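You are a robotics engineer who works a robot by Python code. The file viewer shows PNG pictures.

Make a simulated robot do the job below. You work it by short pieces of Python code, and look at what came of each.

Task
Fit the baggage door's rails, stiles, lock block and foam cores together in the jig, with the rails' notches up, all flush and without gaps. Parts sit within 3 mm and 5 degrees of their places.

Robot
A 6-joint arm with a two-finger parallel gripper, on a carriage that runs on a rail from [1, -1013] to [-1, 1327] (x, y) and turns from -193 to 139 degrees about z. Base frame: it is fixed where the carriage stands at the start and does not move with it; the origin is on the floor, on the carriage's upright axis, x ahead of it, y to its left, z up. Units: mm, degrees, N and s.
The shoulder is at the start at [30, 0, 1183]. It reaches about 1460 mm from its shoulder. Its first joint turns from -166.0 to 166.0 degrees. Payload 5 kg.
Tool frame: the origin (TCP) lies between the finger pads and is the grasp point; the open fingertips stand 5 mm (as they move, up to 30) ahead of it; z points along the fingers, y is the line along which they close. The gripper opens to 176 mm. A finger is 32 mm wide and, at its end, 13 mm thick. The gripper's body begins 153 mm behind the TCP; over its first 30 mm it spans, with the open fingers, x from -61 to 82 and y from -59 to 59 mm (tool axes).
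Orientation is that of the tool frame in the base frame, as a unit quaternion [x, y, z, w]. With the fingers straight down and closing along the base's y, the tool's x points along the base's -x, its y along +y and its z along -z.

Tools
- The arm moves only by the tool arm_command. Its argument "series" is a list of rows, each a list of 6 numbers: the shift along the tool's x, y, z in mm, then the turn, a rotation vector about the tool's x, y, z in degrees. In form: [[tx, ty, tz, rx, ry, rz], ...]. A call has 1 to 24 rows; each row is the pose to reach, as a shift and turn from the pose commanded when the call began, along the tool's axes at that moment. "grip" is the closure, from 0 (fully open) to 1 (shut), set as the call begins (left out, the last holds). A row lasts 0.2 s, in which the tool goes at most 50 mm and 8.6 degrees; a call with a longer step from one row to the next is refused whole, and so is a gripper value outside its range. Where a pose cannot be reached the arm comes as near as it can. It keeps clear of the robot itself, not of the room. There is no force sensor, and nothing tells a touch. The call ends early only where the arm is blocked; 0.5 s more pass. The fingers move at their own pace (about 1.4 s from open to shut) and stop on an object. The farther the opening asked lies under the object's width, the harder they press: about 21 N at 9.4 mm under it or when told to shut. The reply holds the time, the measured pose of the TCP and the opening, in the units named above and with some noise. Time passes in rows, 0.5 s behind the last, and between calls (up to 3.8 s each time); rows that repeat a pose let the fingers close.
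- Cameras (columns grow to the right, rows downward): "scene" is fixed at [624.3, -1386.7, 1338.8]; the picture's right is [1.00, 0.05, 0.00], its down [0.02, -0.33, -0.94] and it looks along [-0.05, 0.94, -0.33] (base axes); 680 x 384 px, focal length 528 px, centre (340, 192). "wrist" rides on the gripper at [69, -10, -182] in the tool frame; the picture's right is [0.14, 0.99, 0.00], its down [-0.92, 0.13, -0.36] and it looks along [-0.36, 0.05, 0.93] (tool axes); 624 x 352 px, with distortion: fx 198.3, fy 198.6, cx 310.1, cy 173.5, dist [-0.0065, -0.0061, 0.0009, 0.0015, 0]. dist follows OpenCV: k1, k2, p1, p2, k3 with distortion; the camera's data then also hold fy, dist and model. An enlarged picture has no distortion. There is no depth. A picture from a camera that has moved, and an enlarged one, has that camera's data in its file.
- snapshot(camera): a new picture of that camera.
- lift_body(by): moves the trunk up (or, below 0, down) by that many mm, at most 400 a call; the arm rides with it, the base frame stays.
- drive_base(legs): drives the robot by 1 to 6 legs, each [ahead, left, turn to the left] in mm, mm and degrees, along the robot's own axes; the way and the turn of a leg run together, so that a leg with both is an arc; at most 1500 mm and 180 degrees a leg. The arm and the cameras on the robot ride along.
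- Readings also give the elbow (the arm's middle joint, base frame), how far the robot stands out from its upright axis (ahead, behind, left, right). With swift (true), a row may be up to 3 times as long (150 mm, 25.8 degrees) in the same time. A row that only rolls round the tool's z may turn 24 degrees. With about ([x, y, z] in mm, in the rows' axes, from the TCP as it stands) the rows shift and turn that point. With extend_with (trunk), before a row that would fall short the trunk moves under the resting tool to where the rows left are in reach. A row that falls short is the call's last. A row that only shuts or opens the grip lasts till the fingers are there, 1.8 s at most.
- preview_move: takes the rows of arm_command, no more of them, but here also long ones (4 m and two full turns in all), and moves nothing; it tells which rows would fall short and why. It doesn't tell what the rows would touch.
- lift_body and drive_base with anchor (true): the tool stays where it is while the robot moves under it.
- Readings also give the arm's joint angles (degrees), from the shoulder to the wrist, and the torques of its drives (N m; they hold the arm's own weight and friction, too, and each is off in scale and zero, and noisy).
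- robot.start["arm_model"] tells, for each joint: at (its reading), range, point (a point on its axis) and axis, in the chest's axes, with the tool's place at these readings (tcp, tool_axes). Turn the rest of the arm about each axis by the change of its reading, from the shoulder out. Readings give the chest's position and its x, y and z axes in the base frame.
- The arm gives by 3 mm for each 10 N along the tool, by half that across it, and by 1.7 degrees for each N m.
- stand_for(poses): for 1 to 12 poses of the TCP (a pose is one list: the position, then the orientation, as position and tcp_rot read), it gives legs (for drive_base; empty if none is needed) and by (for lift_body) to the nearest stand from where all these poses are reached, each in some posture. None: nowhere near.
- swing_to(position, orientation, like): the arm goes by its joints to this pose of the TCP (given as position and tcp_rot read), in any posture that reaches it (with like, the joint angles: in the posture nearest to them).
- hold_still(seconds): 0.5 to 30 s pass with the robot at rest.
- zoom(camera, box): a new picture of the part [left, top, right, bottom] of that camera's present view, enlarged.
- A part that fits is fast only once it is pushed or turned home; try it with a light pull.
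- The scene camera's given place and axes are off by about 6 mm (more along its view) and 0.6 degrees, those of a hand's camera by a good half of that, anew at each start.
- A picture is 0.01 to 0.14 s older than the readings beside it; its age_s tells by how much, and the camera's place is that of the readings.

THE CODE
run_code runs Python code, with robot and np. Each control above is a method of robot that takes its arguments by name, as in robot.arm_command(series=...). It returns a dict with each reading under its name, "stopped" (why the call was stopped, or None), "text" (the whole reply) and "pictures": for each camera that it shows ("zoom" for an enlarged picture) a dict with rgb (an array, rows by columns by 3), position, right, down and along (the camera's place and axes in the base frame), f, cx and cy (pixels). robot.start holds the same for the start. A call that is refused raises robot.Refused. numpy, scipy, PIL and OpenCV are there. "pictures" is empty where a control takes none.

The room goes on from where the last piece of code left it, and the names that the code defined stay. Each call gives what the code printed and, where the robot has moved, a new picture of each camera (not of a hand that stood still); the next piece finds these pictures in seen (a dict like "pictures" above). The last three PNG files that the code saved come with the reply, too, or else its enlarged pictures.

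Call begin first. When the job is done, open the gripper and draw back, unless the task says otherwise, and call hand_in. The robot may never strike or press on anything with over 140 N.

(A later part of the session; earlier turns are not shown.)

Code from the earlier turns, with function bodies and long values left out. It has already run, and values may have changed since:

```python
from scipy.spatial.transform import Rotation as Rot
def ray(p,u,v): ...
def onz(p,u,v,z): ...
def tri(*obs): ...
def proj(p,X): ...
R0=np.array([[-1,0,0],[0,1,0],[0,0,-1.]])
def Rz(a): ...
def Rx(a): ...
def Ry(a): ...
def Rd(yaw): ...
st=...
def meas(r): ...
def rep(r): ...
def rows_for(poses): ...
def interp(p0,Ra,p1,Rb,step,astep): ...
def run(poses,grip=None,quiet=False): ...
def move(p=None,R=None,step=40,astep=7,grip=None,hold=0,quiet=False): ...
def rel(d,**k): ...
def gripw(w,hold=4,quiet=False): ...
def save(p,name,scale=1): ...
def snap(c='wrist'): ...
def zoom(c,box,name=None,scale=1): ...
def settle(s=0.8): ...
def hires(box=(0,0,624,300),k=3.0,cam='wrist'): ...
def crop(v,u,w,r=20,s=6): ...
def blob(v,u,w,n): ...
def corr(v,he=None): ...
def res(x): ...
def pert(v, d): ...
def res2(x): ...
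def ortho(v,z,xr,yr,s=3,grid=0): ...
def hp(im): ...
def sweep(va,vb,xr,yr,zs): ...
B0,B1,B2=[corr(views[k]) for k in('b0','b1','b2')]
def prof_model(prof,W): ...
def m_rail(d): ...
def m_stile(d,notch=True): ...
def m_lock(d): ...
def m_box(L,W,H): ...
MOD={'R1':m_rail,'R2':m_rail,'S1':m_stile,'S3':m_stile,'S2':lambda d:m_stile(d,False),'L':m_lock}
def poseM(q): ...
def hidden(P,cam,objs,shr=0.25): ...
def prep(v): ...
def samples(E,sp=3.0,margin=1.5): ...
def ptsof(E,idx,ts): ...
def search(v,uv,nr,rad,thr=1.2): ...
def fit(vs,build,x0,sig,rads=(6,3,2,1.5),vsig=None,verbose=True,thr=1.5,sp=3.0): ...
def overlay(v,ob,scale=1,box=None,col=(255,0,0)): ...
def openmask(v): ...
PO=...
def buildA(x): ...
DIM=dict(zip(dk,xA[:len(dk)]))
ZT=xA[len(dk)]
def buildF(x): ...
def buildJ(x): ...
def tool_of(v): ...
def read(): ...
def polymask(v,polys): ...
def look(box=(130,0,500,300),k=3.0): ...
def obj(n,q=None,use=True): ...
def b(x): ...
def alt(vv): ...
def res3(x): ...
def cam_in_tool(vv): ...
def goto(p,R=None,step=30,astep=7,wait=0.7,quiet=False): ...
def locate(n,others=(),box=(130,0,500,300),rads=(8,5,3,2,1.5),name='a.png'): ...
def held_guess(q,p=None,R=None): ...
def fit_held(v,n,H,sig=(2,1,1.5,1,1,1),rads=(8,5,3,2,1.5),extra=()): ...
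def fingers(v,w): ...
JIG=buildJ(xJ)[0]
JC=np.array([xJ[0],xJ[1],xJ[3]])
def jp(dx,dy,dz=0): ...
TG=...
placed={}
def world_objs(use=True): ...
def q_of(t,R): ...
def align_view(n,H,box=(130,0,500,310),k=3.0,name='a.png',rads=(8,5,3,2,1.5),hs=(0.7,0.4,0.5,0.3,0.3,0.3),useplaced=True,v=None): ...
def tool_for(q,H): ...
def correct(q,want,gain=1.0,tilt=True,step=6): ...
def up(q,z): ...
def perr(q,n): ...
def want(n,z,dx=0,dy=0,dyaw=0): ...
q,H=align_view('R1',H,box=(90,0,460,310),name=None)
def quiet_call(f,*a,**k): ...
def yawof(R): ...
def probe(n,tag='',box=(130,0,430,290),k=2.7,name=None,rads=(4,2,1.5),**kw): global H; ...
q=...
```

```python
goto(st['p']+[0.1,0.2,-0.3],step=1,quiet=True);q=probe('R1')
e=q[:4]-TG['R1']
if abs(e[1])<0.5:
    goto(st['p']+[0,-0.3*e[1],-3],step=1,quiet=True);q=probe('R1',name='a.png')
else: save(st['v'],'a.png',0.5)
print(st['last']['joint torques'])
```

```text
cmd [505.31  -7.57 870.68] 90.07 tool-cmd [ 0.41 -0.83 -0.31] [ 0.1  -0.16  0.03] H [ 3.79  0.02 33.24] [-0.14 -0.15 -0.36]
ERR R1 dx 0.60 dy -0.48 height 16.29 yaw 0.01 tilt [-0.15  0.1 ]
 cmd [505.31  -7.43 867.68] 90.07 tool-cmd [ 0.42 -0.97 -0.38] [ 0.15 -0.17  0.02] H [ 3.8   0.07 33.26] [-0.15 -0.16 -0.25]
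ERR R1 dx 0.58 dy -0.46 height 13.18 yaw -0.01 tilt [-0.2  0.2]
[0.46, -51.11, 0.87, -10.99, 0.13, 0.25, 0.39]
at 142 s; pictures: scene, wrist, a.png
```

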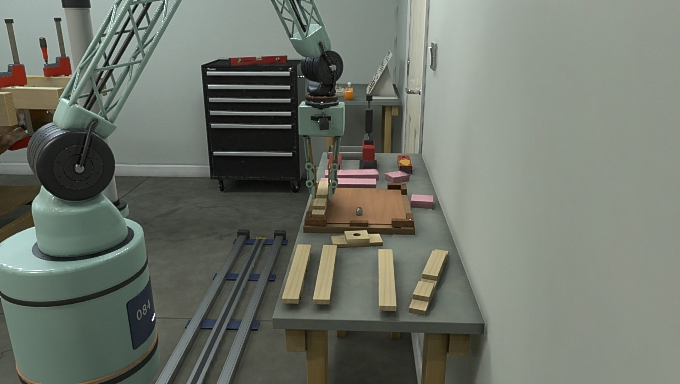

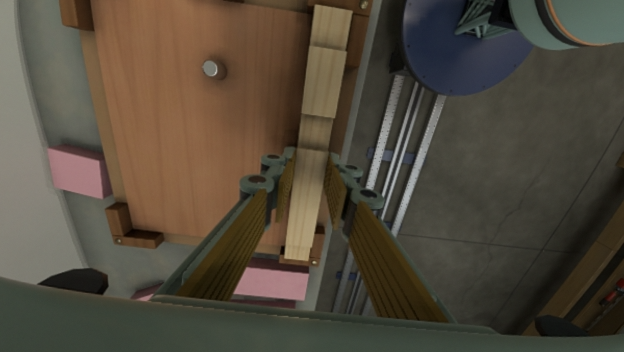

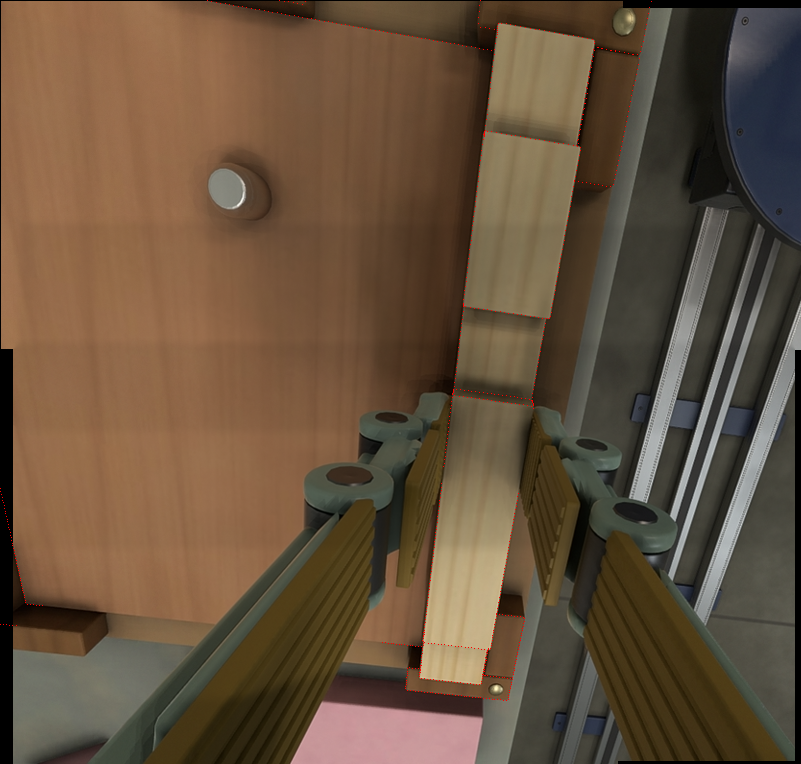

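```python
goto(st['p']+[-0.3,0.2,-6],step=1.5,quiet=True);q=probe('R1')
goto(st['p']+[-0.4,-0.4*(q[1]-TG['R1'][1]),-(q[2]-JC[2]-1.5)],step=1.5,quiet=True);q=probe('R1',name='a.png');print(st['last']['joint torques'])
```

```text
cmd [505.01  -7.23 861.68] 90.07 tool-cmd [ 0.38 -0.36 -1.2 ] [ 0.08 -0.2   0.04] H [ 3.79  0.05 33.26] [-0.14 -0.15 -0.3 ]
ERR R1 dx 0.28 dy 0.33 height 6.37 yaw 0.02 tilt [-0.12  0.12]
 cmd [504.61  -7.36 856.81] 90.07 tool-cmd [ 0.07 -0.32 -1.03] [ 0.17 -0.16  0.01] H [ 3.78  0.   33.3 ] [-0.14 -0.21 -0.39]
ERR R1 dx -0.41 dy 0.30 height 1.63 yaw -0.01 tilt [-0.27  0.07]
[0.45, -51.31, 1.44, -10.81, -0.07, 0.37, 0.53]
at 146 s; pictures: scene, wrist, a.png
```

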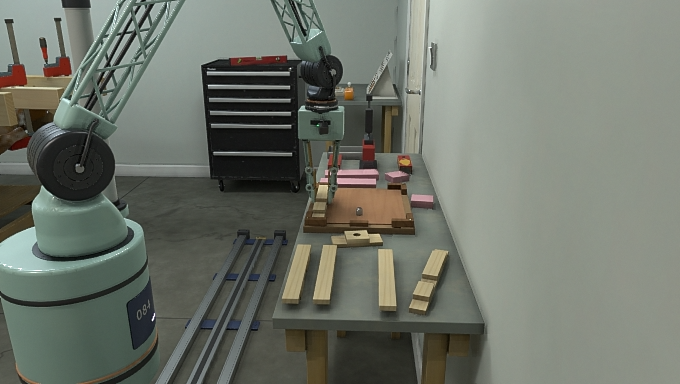

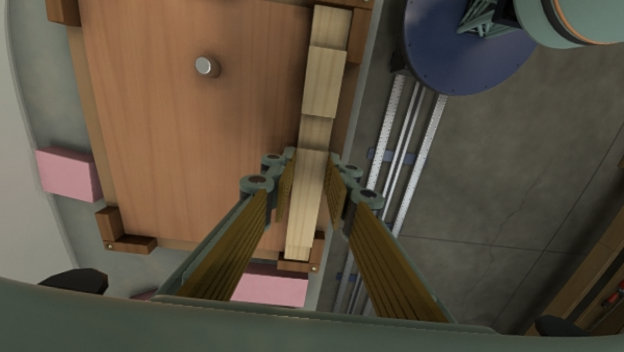

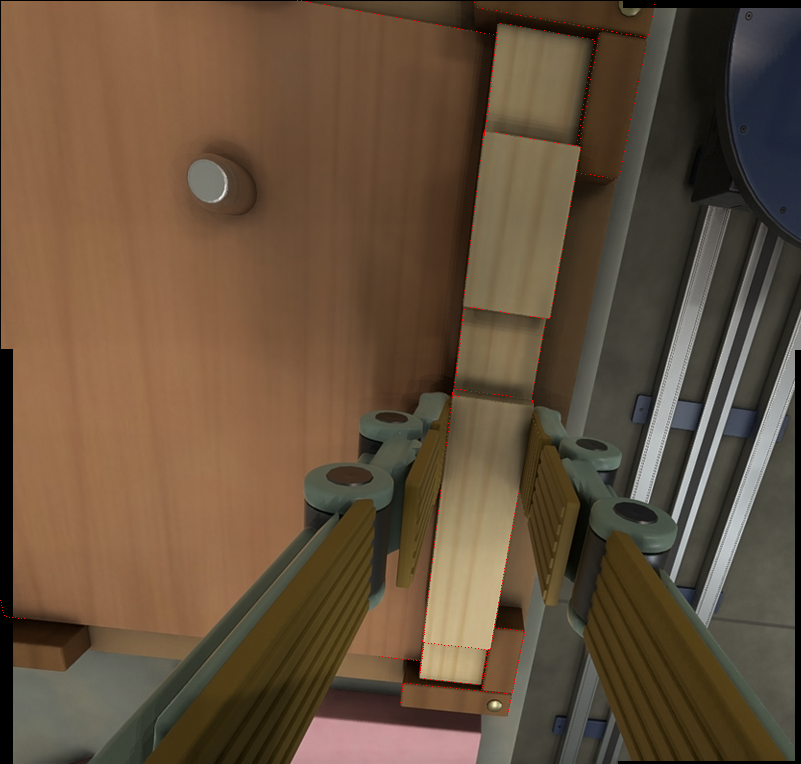

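```python
goto(st['p']+[0,-0.1,-2.2],step=1,quiet=True);q=probe('R1')
gripw(46,hold=4,quiet=True)
goto(st['p']+[0,0,60],step=10,quiet=True)
placed['R1']=[q[0],q[1],JC[2],q[3]]
def survey(names=None,box=(90,0,460,300),k=3.0,name='a.png',free6=False,v=None):
    """measure the placed parts against the jig"""
    names=list(placed) if names is None else names
    if v is None: v=look(box,k)
    p,R=tool_of(v);mp,_=meas(st['last']);v=pert(v,np.r_[(mp+st['p'])/2-p,0,0,0]);prep(v)
    p,R=tool_of(v);G=fingers(v,v['w']);c=np.array([*p[:2],830.])
    def b(x):
        Q=Rot.from_rotvec(x[3:6],degrees=True).as_matrix();d=c-Q@c+x[:3];o=[JIG]
        for m,q in placed.items():
            if m in names: i=names.index(m);q=x[6+6*i:12+6*i]
            o.append((m,poseM(q),*MOD[m](DIM),True))
        return [(m,(Q@a+d,Q@A),E,bx,u) for m,(a,A),E,bx,u in o]+[G]
    x0=np.r_[np.zeros(6),np.concatenate([np.r_[placed[m],0,0][:6] for m in names])]
    sg=np.r_[1.5,1.5,1.5,.25,.25,.25,np.tile([1,1,2,0.5,1,1] if free6 else [1,1,0,0.5,0,0],len(names))]
    x,V,sd=fit([v],b,x0,sg,rads=(6,4,3,2,1.5),sp=2.5);out={}
    for i,m in enumerate(names): out[m]=x[6+6*i:12+6*i];perr(out[m],m)
    if name: save(overlay(v,b(x)),name)
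    st['v']=v;return out
o=survey();placed['R1']=list(o['R1'][:4])
```

```text
cmd [504.61  -7.46 854.61] 90.07 tool-cmd [ 0.1  -0.31  0.2 ] [ 0.13 -0.28 -0.03] H [ 3.79  0.   33.32] [-0.13 -0.19 -0.48]
ERR R1 dx -0.32 dy 0.17 height 0.64 yaw -0.05 tilt [-0.21 -0.13]
n 708 median|r| 0.15
ERR R1 dx -0.18 dy 0.25 height 0.00 yaw -0.03 tilt [0. 0.]
at 151 s; pictures: scene, wrist, a.png
```

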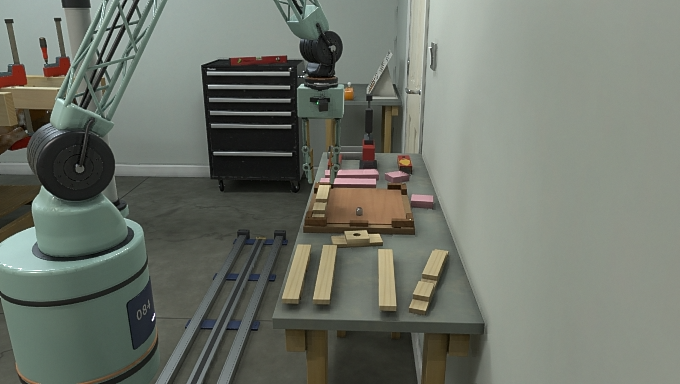

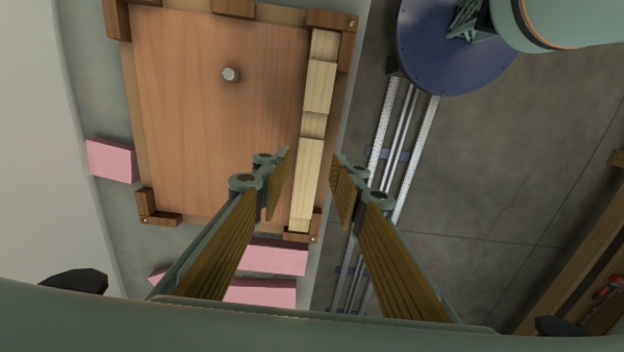

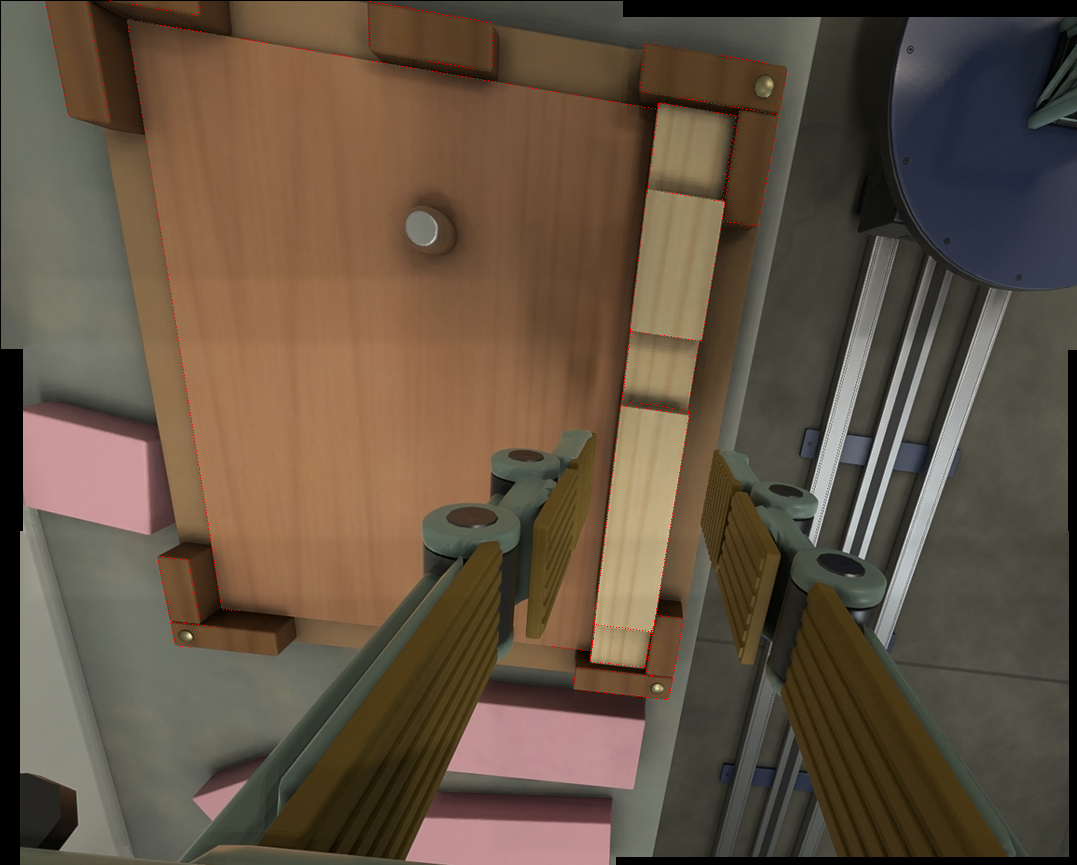

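```python
def along(q,l,z): return np.array([q[0]+l*np.cos(np.radians(q[3])),q[1]+l*np.sin(np.radians(q[3])),z])
move([700,-403,930],Rd(80),step=30,quiet=True)
goto(along(PO['R2'],3,900)+[-12,0,0],Rd(PO['R2'][3]),step=15)
x,v=locate('R2',['S3']);PO['R2']=list(x)
zoom('scene',[370,60,500,330],'b.png',2)
```

```text
t 156.5 pos [ 754.2 -402.8  901.2] err [0.51 0.4  1.2 ] rerr [-0.09, -0.07, 0.12] w 45.5 stop None
n 197 median|r| 0.12
R2 now [ 764.3  -406.15  801.42   72.86] was [ 764.8  -406.07  800.8    72.89] sd [0.04 0.05 0.17 0.03]
at 156 s; pictures: scene, wrist, a.png, b.png
```

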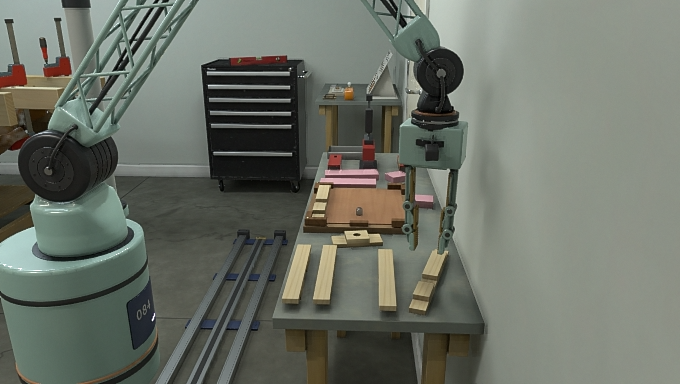

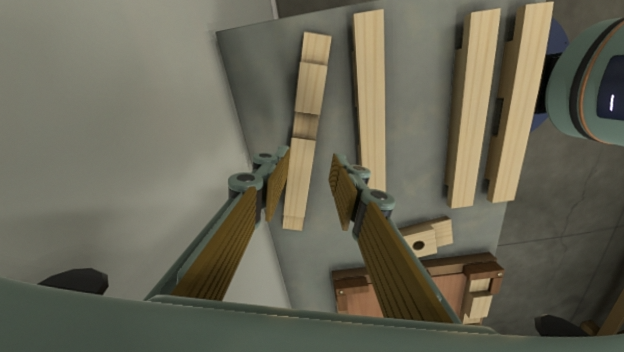

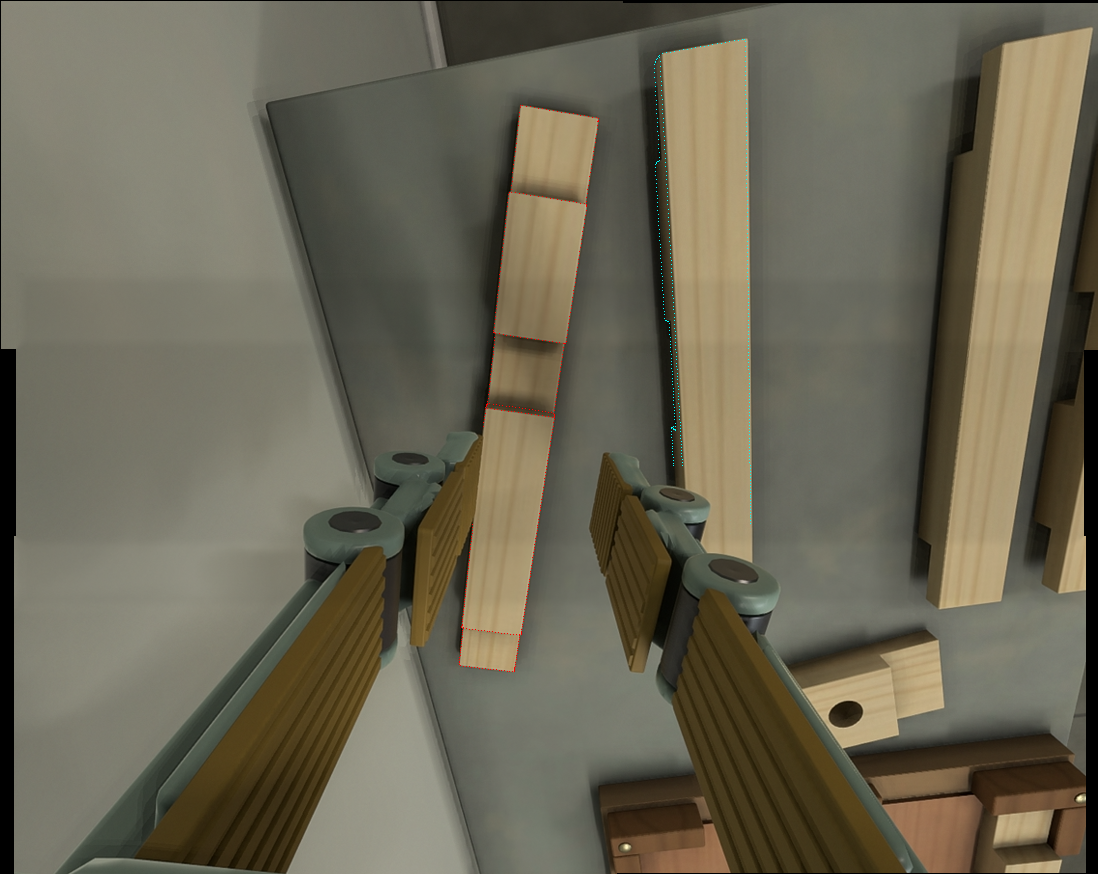

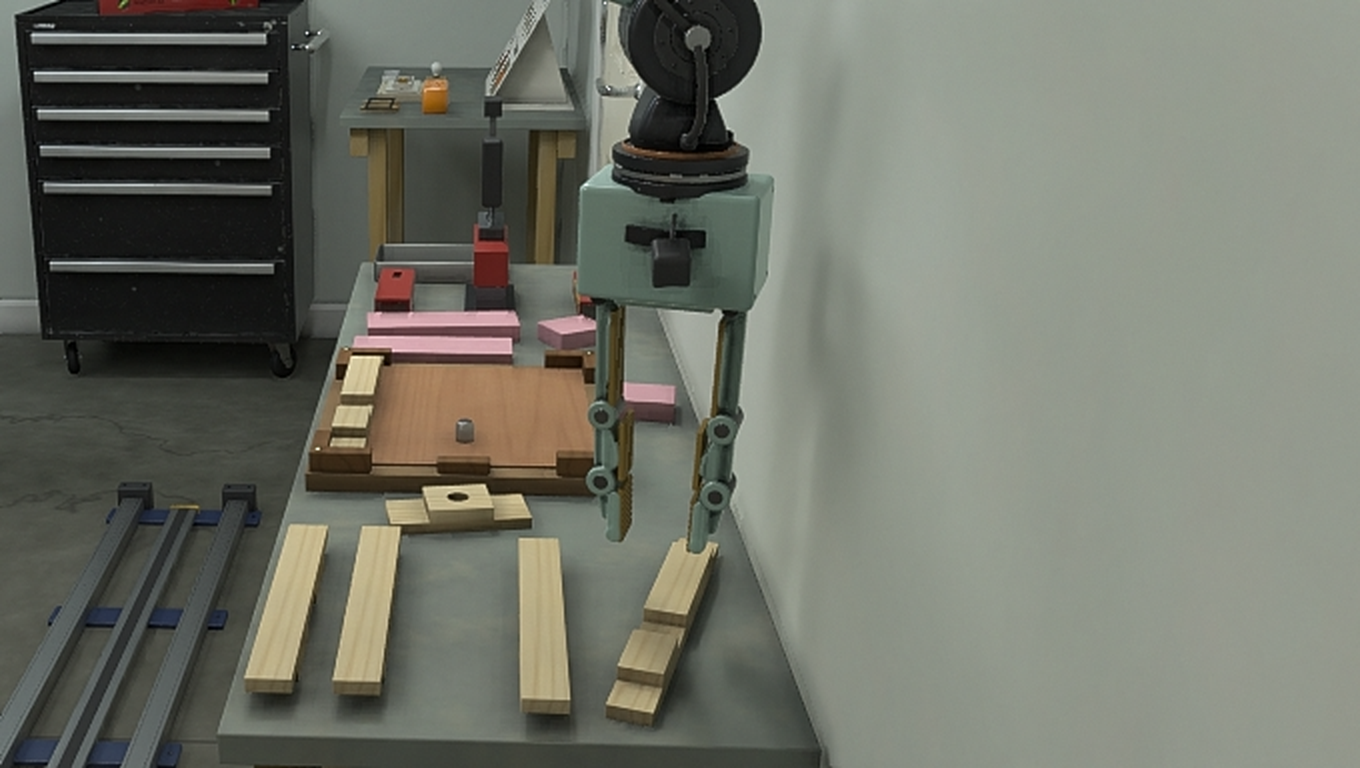

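```python
Sz=zoom('scene',[370,60,500,330])
def ony(p,u,w,y): o,d=ray(p,u,w);return o+d*(y-o[1])/d[1]
c=ony(Sz,773/2,178/2,-378);print('body corner',c,'left front corner',ony(Sz,580/2,185/2,-428),'bench corner',onz(Sz,820/2,748/2,800.7),onz(v,268,103,800.7))
print('skirting',onz(v,447,66,0),onz(v,431,66,100))
if c[0]+11.5<843:
    goto(along(PO['R2'],3,862),Rd(PO['R2'][3]),step=10)
    x,v=locate('R2',['S3']);PO['R2']=list(x)
```

```text
body corner [ 817.32 -378.   1128.81] left front corner [ 684.94 -428.   1133.31] bench corner [ 841.75 -556.15  800.7 ] [ 842.74 -560.58  800.7 ]
skirting [ 836.38 -822.81    0.  ] [ 850.27 -793.78  100.  ]
t 158.3 pos [ 765.9 -401.8  862.3] err [0.72 1.49 0.3 ] rerr [-0.09, -0.07, 0.15] w 45.5 stop None
n 215 median|r| 0.11
R2 now [ 765.43 -405.89  800.71   72.81] was [ 764.3  -406.15  801.42   72.86] sd [0.03 0.05 0.14 0.02]
at 158 s; pictures: scene, wrist, a.png
```

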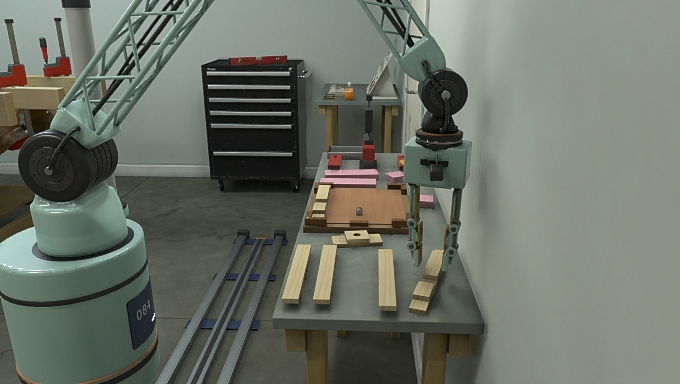

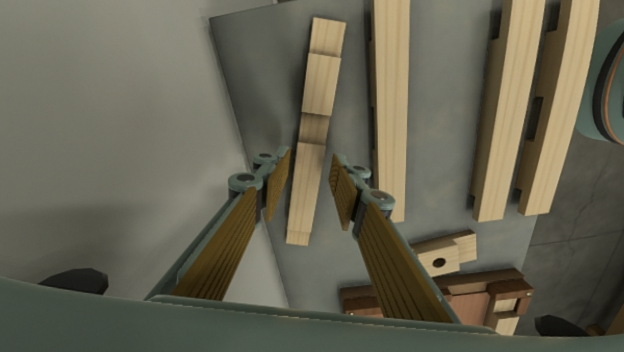

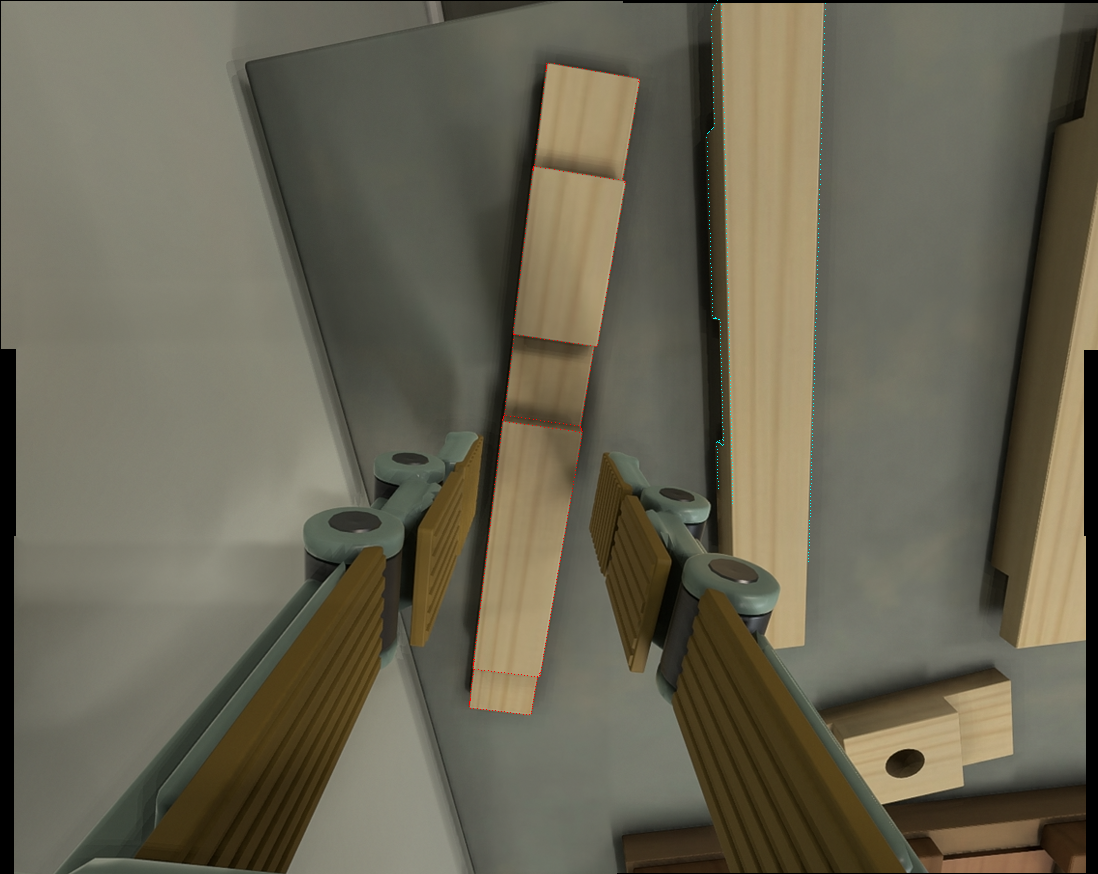

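```python
def pick(n,l,zt,Ryaw=None,lift=45,close=12,flip=0):
    global H
    q=PO[n];R=Rd(q[3]+flip) if Ryaw is None else Ryaw;p=along(q,l,zt)
    goto(p,R,step=8,quiet=True)
    gripw(close,hold=5,quiet=True);settle(0.5);print('width',st['last']['grip_width'])
    H=held_guess([q[0],q[1],ZT,q[3]],p,R)
    goto(p+[0,0,lift],step=10,quiet=True)
    v=look((190,0,430,310),k=3.0);H,ob=fit_held(v,n,H);print('H',H[0],Rot.from_matrix(R0@H[1]).as_euler('ZYX',degrees=True),'w',st['last']['grip_width'])
    save(overlay(v,ob),'b.png')
pick('R2',3,834.5,lift=70)
move([700,-403,915],Rd(80),step=15,quiet=True)
p,R=tool_for(up(TG['R2'],880),H);move([700,-300,915],Rd(yawof(R)),step=25,astep=4,quiet=True);move(p,Rd(yawof(R)),step=30,quiet=True)
p,R=tool_for(up(TG['R2'],845),H);goto(p+[-1,0.8,0],Rd(yawof(R)),step=10)
q=probe('R2',box=(190,0,500,290),rads=(8,5,3,2,1.5),name='a.png')
```

```text
width 31.8
n 287 median|r| 0.14
held d [ 0.64  0.18  0.15 -0.02 -0.   -0.15] sd [0.04 0.07 0.09 0.23 0.05 0.02]
H [ 3.64  0.18 33.85] [-0.15 -0.   -0.02] w 31.8
t 172.0 pos [716.3  -6.7 879.5] err [0.09 0.75 0.65] rerr [-0.16, 0.16, 0.06] w 31.8 stop None
 cmd [716.21  -7.45 878.85] 90.1 tool-cmd [0.81 0.55 0.15] [-0.19 -0.28 -0.02] H [ 3.62  0.09 33.74] [-0.14  0.03  0.12]
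ERR R2 dx 0.08 dy 1.26 height 24.42 yaw -0.01 tilt [ 0.23 -0.16]
at 172 s; pictures: scene, wrist, b.png, a.png
```

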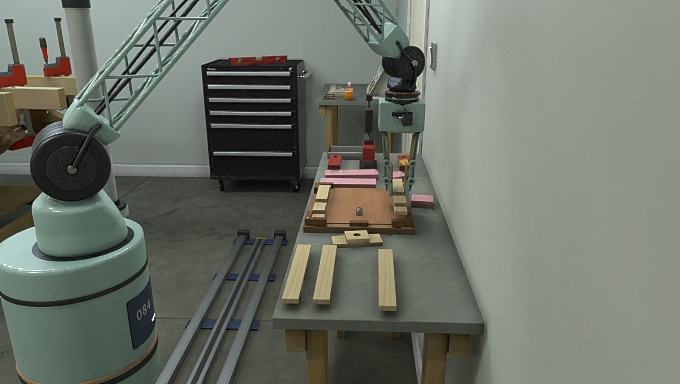

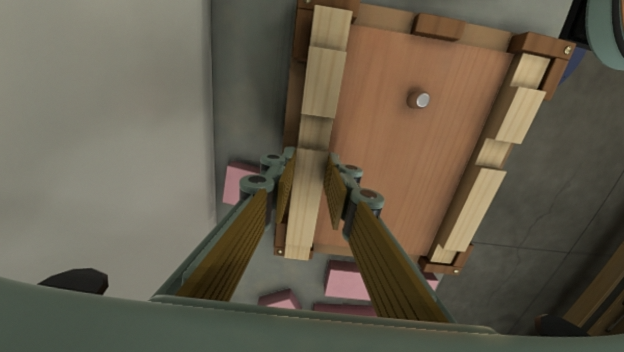

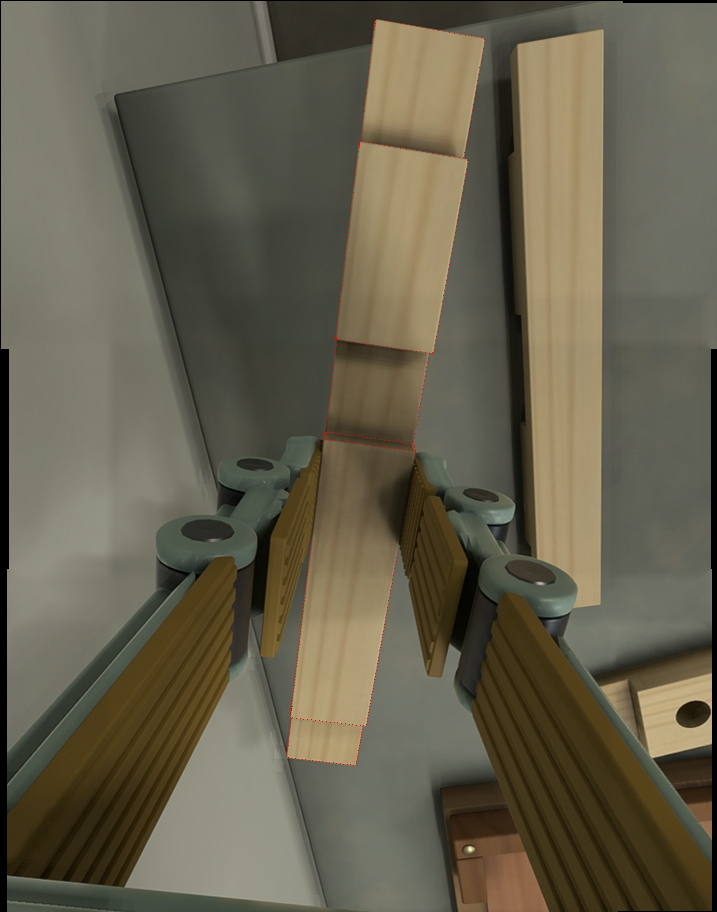

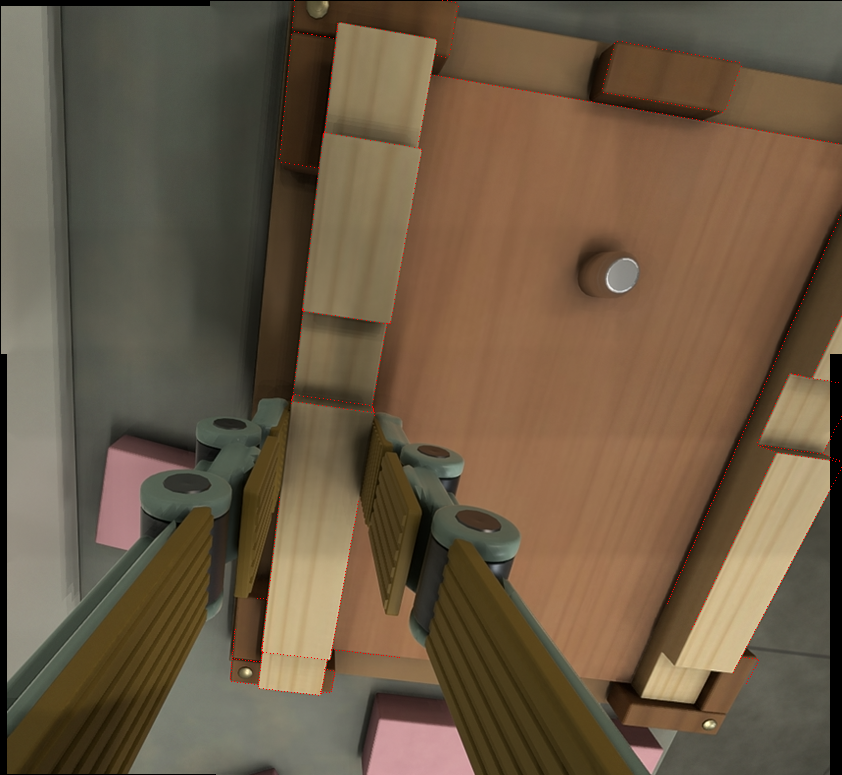

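```python
def step_to(n,q,h,dx=0,dy=0,gain=0.6,ygain=0.7,tilt=0.0,step=1.5,pitch=0,**kw):
    """move so that the part's underside is h above the jig floor, removing a share of the side error"""
    tg=TG[n];t=q[:3];e=np.array([tg[0]+dx-t[0],tg[1]+dy-t[1]])*gain
    ey=((tg[3]-q[3]+90)%180-90)*ygain
    Rq=poseM(q)[1];D=Rz(ey)@Rq@Ry(-(q[4]-pitch)*tilt)@Rx(-q[5]*tilt)@Rq.T
    t2=np.array([t[0]+e[0],t[1]+e[1],JC[2]+h]);tp=st['tool'][0]
    goto(st['p']+(t2+D@(tp-t))-tp,D@st['R'],step=step,quiet=True)
    return probe(n,**kw)
B=(190,0,500,290)
q=step_to('R2',q,21,dx=-1,gain=0.8,tilt=0.7,box=B)
q=step_to('R2',q,18.5,dx=-1,gain=0.5,box=B)
q=step_to('R2',q,17,dx=-1,gain=0.5,box=B,name='a.png')
```

```text
cmd [715.41  -8.55 875.44] 90.11 tool-cmd [ 0.64 -0.47 -0.4 ] [-0.11  0.46  0.02] H [ 3.62  0.11 33.72] [-0.14  0.03  0.15]
ERR R2 dx -1.41 dy -0.72 height 20.47 yaw 0.03 tilt [-0.02  0.72]
 cmd [715.62  -8.19 873.47] 90.09 tool-cmd [-0.05 -0.57  0.06] [-0.39 -0.42  0.04] H [ 3.62  0.12 33.73] [-0.14  0.03  0.18]
ERR R2 dx -1.38 dy -0.62 height 18.97 yaw 0.03 tilt [ 0.26 -0.13]
 cmd [715.81  -7.88 871.5 ] 90.06 tool-cmd [-0.38  0.22  0.18] [-0.42 -0.45  0.09] H [ 3.63  0.11 33.74] [-0.14  0.02  0.18]
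ERR R2 dx -1.49 dy 0.45 height 17.11 yaw 0.07 tilt [ 0.29 -0.17]
at 176 s; pictures: scene, wrist, a.png
```

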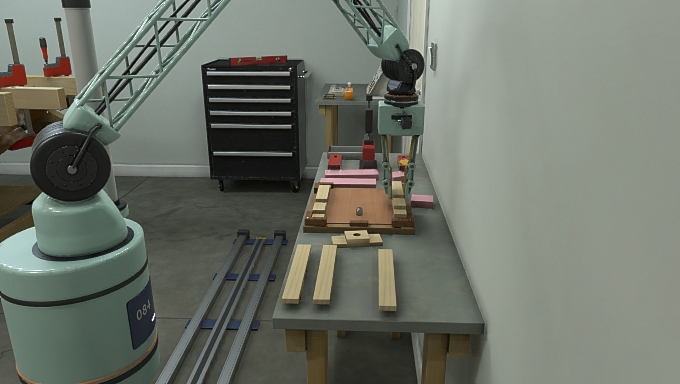

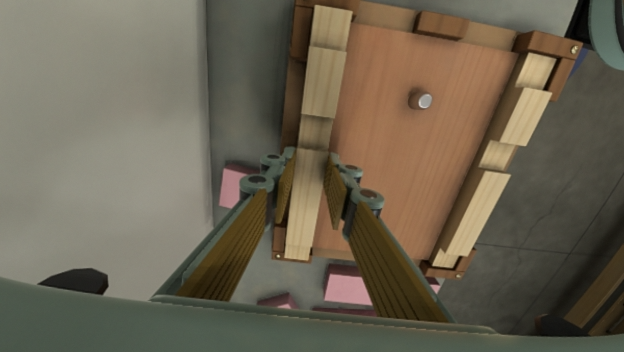

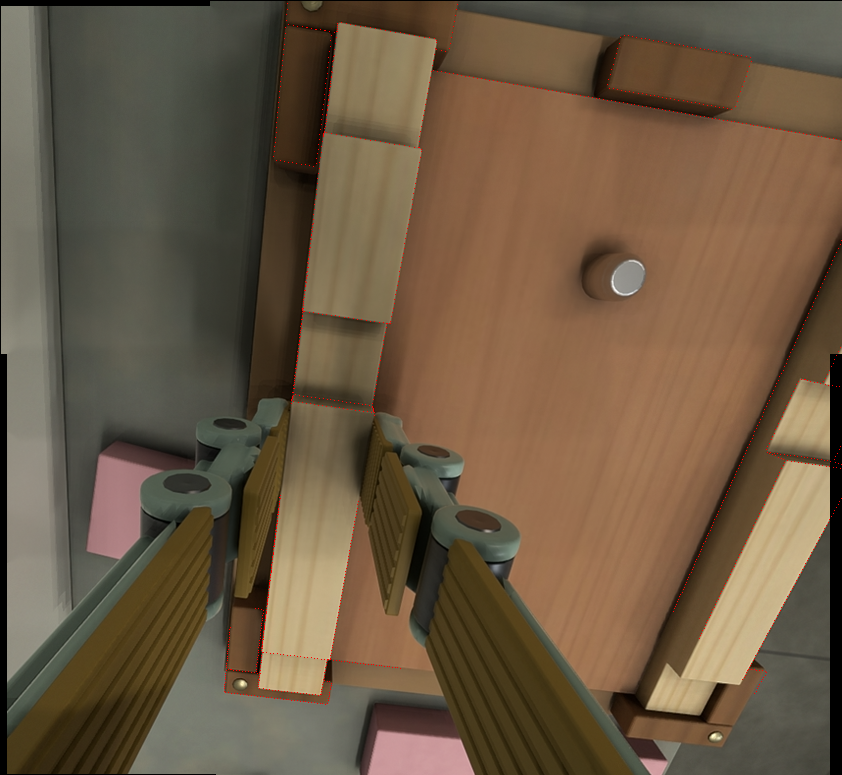

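```python
goto(st['p']+[0,-0.12,-3.5],step=1,quiet=True);q=probe('R2',box=B,name='a.png');print(st['last']['joint torques'])
```

```text
cmd [715.81  -8.   868.  ] 90.06 tool-cmd [-0.19 -0.23  0.25] [-0.4  -0.45  0.09] H [ 3.62  0.12 33.74] [-0.14  0.02  0.19]
ERR R2 dx -1.31 dy -0.09 height 13.67 yaw 0.05 tilt [ 0.26 -0.15]
[0.21, -64.56, 1.19, -15.0, -0.09, 0.38, 0.5]
at 178 s; pictures: scene, wrist, a.png
```

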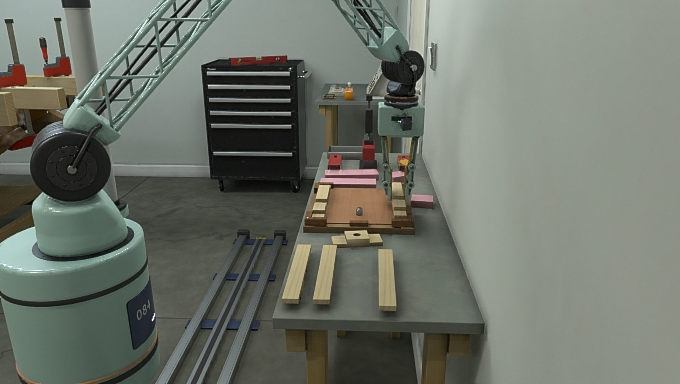

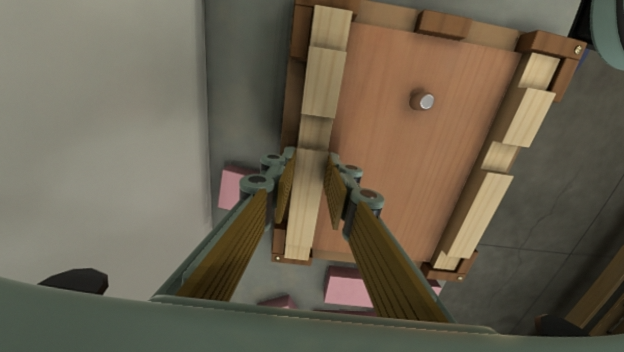

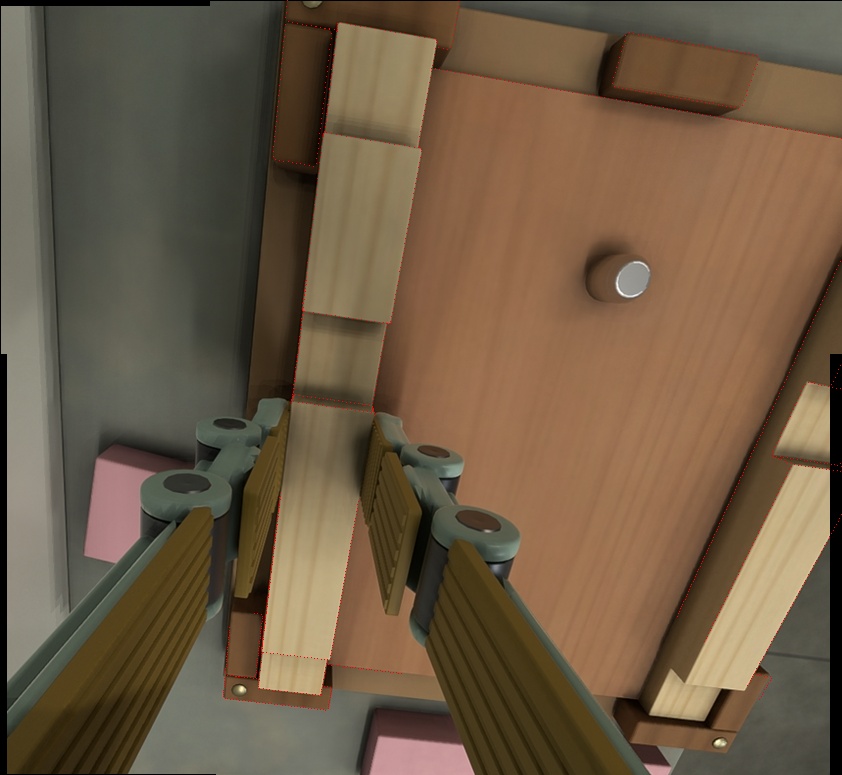

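```python
q=step_to('R2',q,7,dx=0.2,dy=0.1,gain=0.6,ygain=0,box=B)
q=step_to('R2',q,2,dx=0.3,dy=0.1,gain=0.6,ygain=0,box=B,name='a.png');print(st['last']['joint torques'])
```

```text
cmd [716.72  -7.89 861.33] 90.06 tool-cmd [-0.75 -0.91  0.32] [-0.37 -0.45  0.09] H [ 3.62  0.15 33.77] [-0.14  0.01  0.26]
ERR R2 dx -0.99 dy -0.65 height 7.05 yaw 0.06 tilt [ 0.21 -0.08]
 cmd [717.49  -7.43 856.28] 90.06 tool-cmd [ 0.22 -0.52 -0.82] [-0.03  0.49  0.04] H [ 3.61  0.16 33.77] [-0.13 -0.06  0.31]
ERR R2 dx 0.18 dy 0.41 height 0.84 yaw 0.02 tilt [-0.2  0.9]
[-0.79, -65.94, 0.89, -14.29, 0.19, 0.24, 0.34]
at 182 s; pictures: scene, wrist, a.png
```

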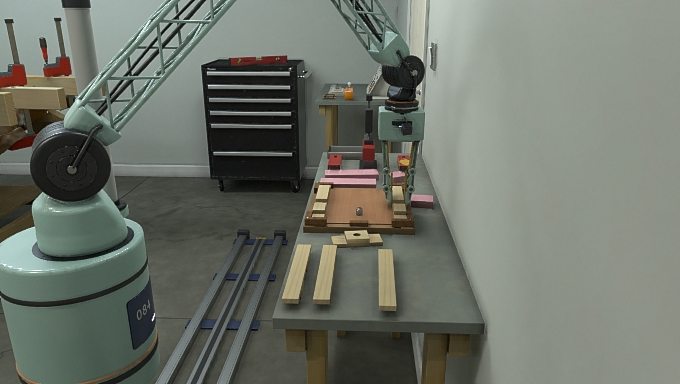

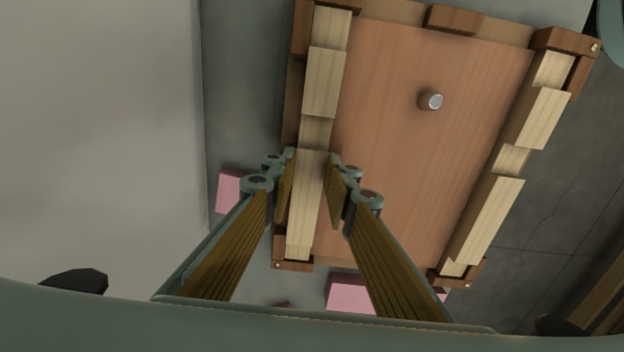

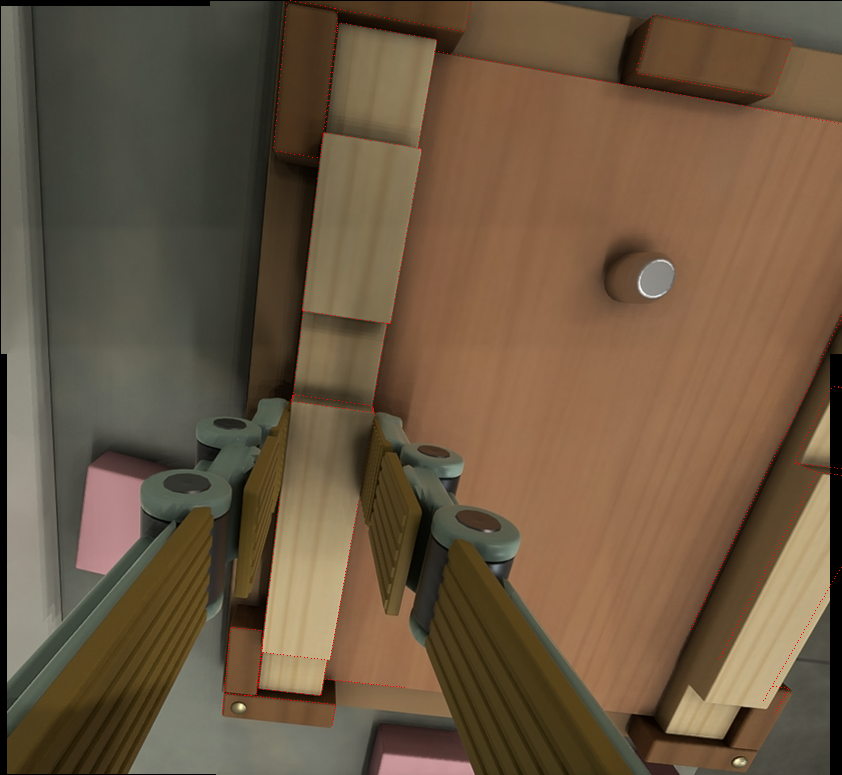

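```python
vv=look((150,0,520,300),3.0)
print(Rot.from_matrix(tool_of(vv)[1]@st['R'].T).as_rotvec(degrees=True))
q,H=align_view('R2',H,v=vv,rads=(14,10,6,4,3,2,1.5),name='a.png');perr(q,'R2')
```

```text
[-0.31 -0.1  -0.03]
n 828 median|r| 0.2
cam d [-0.88  0.31  0.14  0.11  0.28 -0.11] held d [-0.01 -0.   -0.04 -0.04  0.02  0.01]
tool [717.43  -7.54 856.21] part [717.44 -11.3  822.5   90.02   0.22  -0.01]
ERR R2 dx 0.42 dy 0.59 height 1.65 yaw 0.06 tilt [ 0.22 -0.01]
at 182 s; pictures: a.png
```

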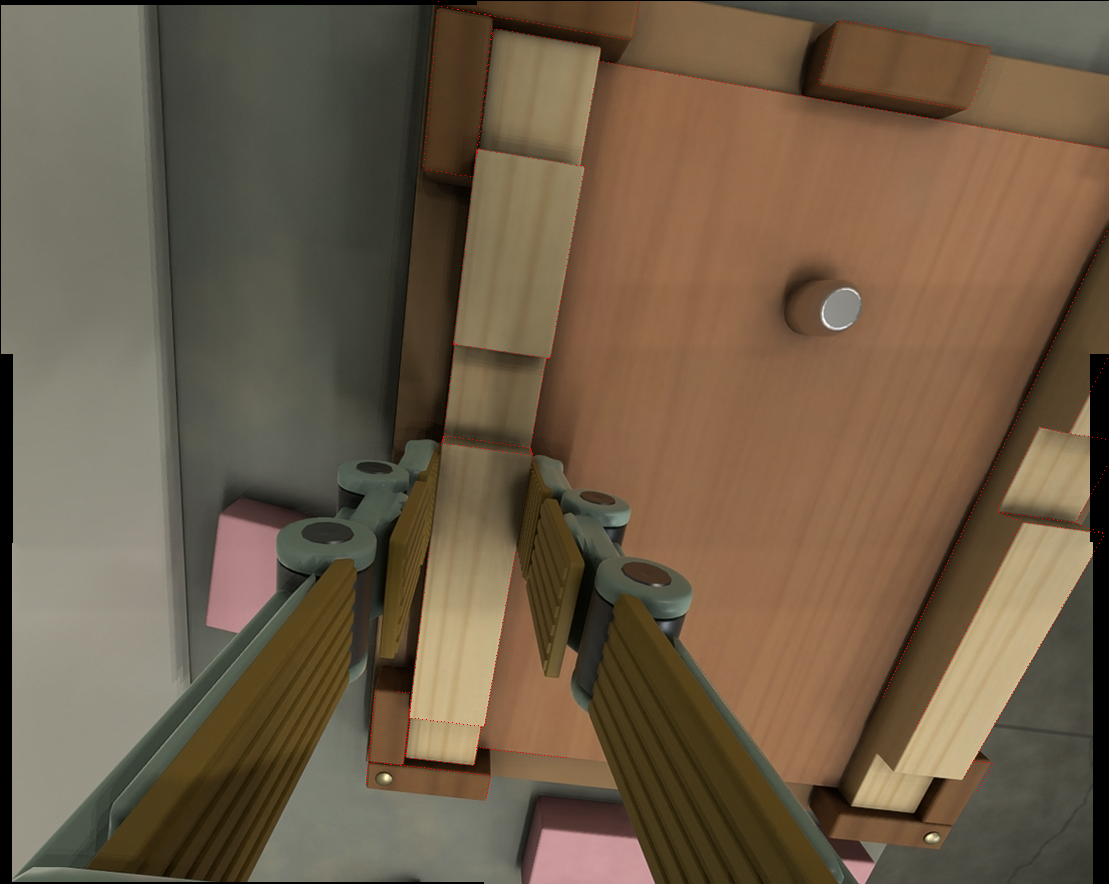

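```python
_probe=probe
def probe(n,tag='',box=(130,0,500,300),k=3.0,name=None,rads=(12,8,5,3,2,1.5),**kw): return _probe(n,tag,box,k,name,rads,**kw)
B=(150,0,520,300)
goto(st['p']+[0,-0.2,-1.8],step=1,quiet=True);q=probe('R2',box=B)
gripw(46,hold=4,quiet=True)
goto(st['p']+[0,0,60],step=10,quiet=True)
placed['R2']=[q[0],q[1],JC[2],q[3]]
goto([611,-40,935],Rd(85),quiet=True)
o=survey(box=(130,0,500,300))
for m in o: placed[m]=list(o[m][:4])
```

```text
cmd [717.49  -7.63 854.48] 90.06 tool-cmd [-0.06 -0.34  1.2 ] [-0.32 -0.43  0.08] H [ 3.59  0.14 33.72] [-0.12 -0.09  0.18]
ERR R2 dx 0.47 dy 0.24 height 1.12 yaw 0.07 tilt [ 0.07 -0.14]
n 732 median|r| 0.15
ERR R1 dx -0.69 dy 0.33 height 0.00 yaw -0.00 tilt [0. 0.]
ERR R2 dx 0.76 dy 0.21 height 0.00 yaw -0.01 tilt [0. 0.]
at 189 s; pictures: scene, wrist, a.png
```

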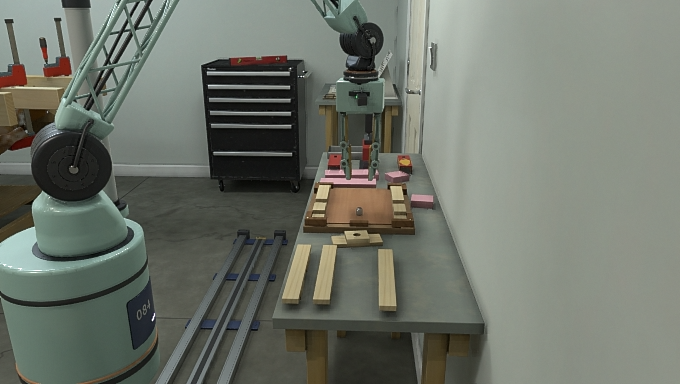

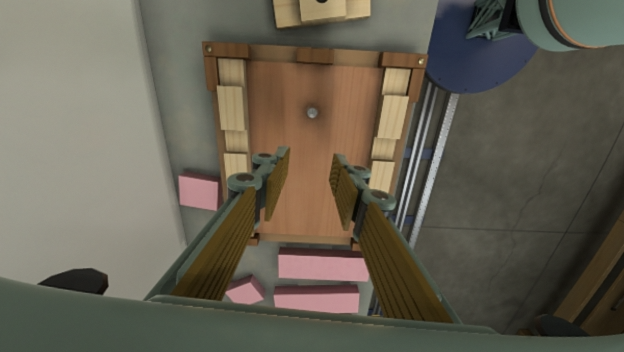

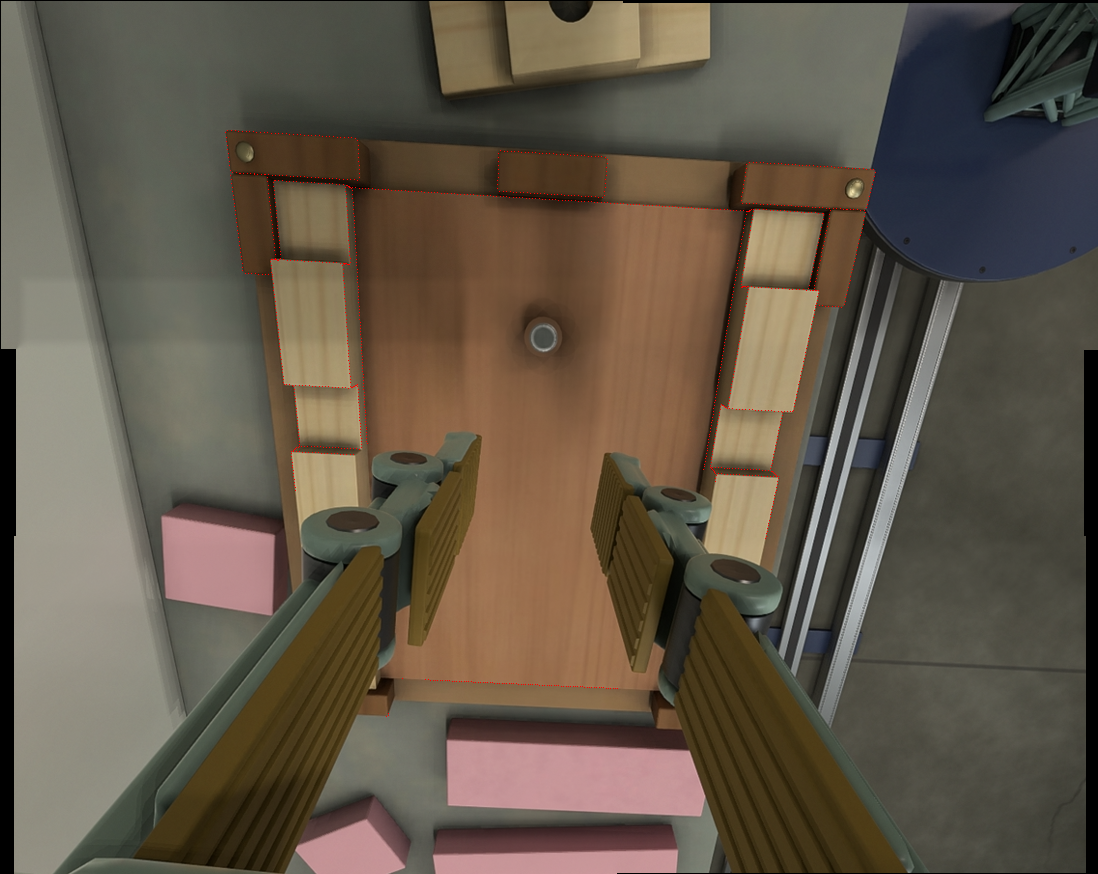

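```python
def circ(c,r,n=10):
    a=np.linspace(0,2*np.pi,n+1);P=np.stack([c[0]+r*np.cos(a),c[1]+r*np.sin(a),np.full(n+1,c[2])],1);return np.stack([P[:-1],P[1:]],1)
vs=st['v']
def b(x):
    Q=Rot.from_rotvec(x[3:6],degrees=True).as_matrix();c=np.array([611,-40,830.]);d=c-Q@c+x[:3];D=dict(DIM);D['H']=x[13];D['h']=x[14]
    o=[JIG]+[(m,poseM([x[6+3*i],x[7+3*i],x[12],x[8+3*i]]),*MOD[m](D),True) for i,m in enumerate(('R1','R2'))]
    return [(m,(Q@a+d,Q@A),E,bx,u) for m,(a,A),E,bx,u in o]+[fingers(vs,46)]
x,V,sd=fit([vs],b,np.r_[np.zeros(6),[placed[m][i] for m in('R1','R2') for i in(0,1,3)],JC[2],DIM['H'],DIM['h']],[1.5]*3+[.25]*3+[1,1,.5]*2+[1,1,1],sp=2)
print(x,sd)
hole=[onz(B2,*u,821.6) for u in[(622.5,200),(658,201),(640,180.5),(640,220.5)]];print('hole d',np.linalg.norm(hole[0]-hole[1]),np.linalg.norm(hole[2]-hole[3]))
print('pin d',np.linalg.norm(onz(vs,524,335,835)-onz(vs,562,335,835)),'top',np.linalg.norm(onz(vs,529,337,839)-onz(vs,557,337,839)))
gripw(62,hold=3,quiet=True)
move([607,-222,930],Rd(9.2),step=25,quiet=True)
goto(along(PO['L'],0,872),Rd(PO['L'][3]),step=15)
xx,v=locate('L',['S2','S3']);PO['L']=list(xx)
```

```text
n 929 median|r| 0.14
[ -0.41  -0.68  -0.58  -0.05  -0.14  -0.   504.25 -11.4   89.93 717.67 -11.67  89.95 821.05  20.99   9.73] [0.1  0.03 0.08 0.04 0.07 0.02 0.13 0.07 0.05 0.13 0.08 0.06 0.3  0.2  0.2 ]
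hole d 19.064381018336636 18.890219782370544
pin d 17.995144818522654 top 13.085109603112116
t 195.4 pos [ 605.2 -221.7  871.2] err [-1.51  0.89 -0.8 ] rerr [-0.22, -0.13, 0.25] w 61.6 stop None
n 128 median|r| 0.09
L now [ 607.83 -222.94  801.38    9.1 ] was [ 606.71 -222.59  800.8     9.16] sd [0.09 0.05 0.26 0.07]
at 195 s; pictures: scene, wrist, a.png
```

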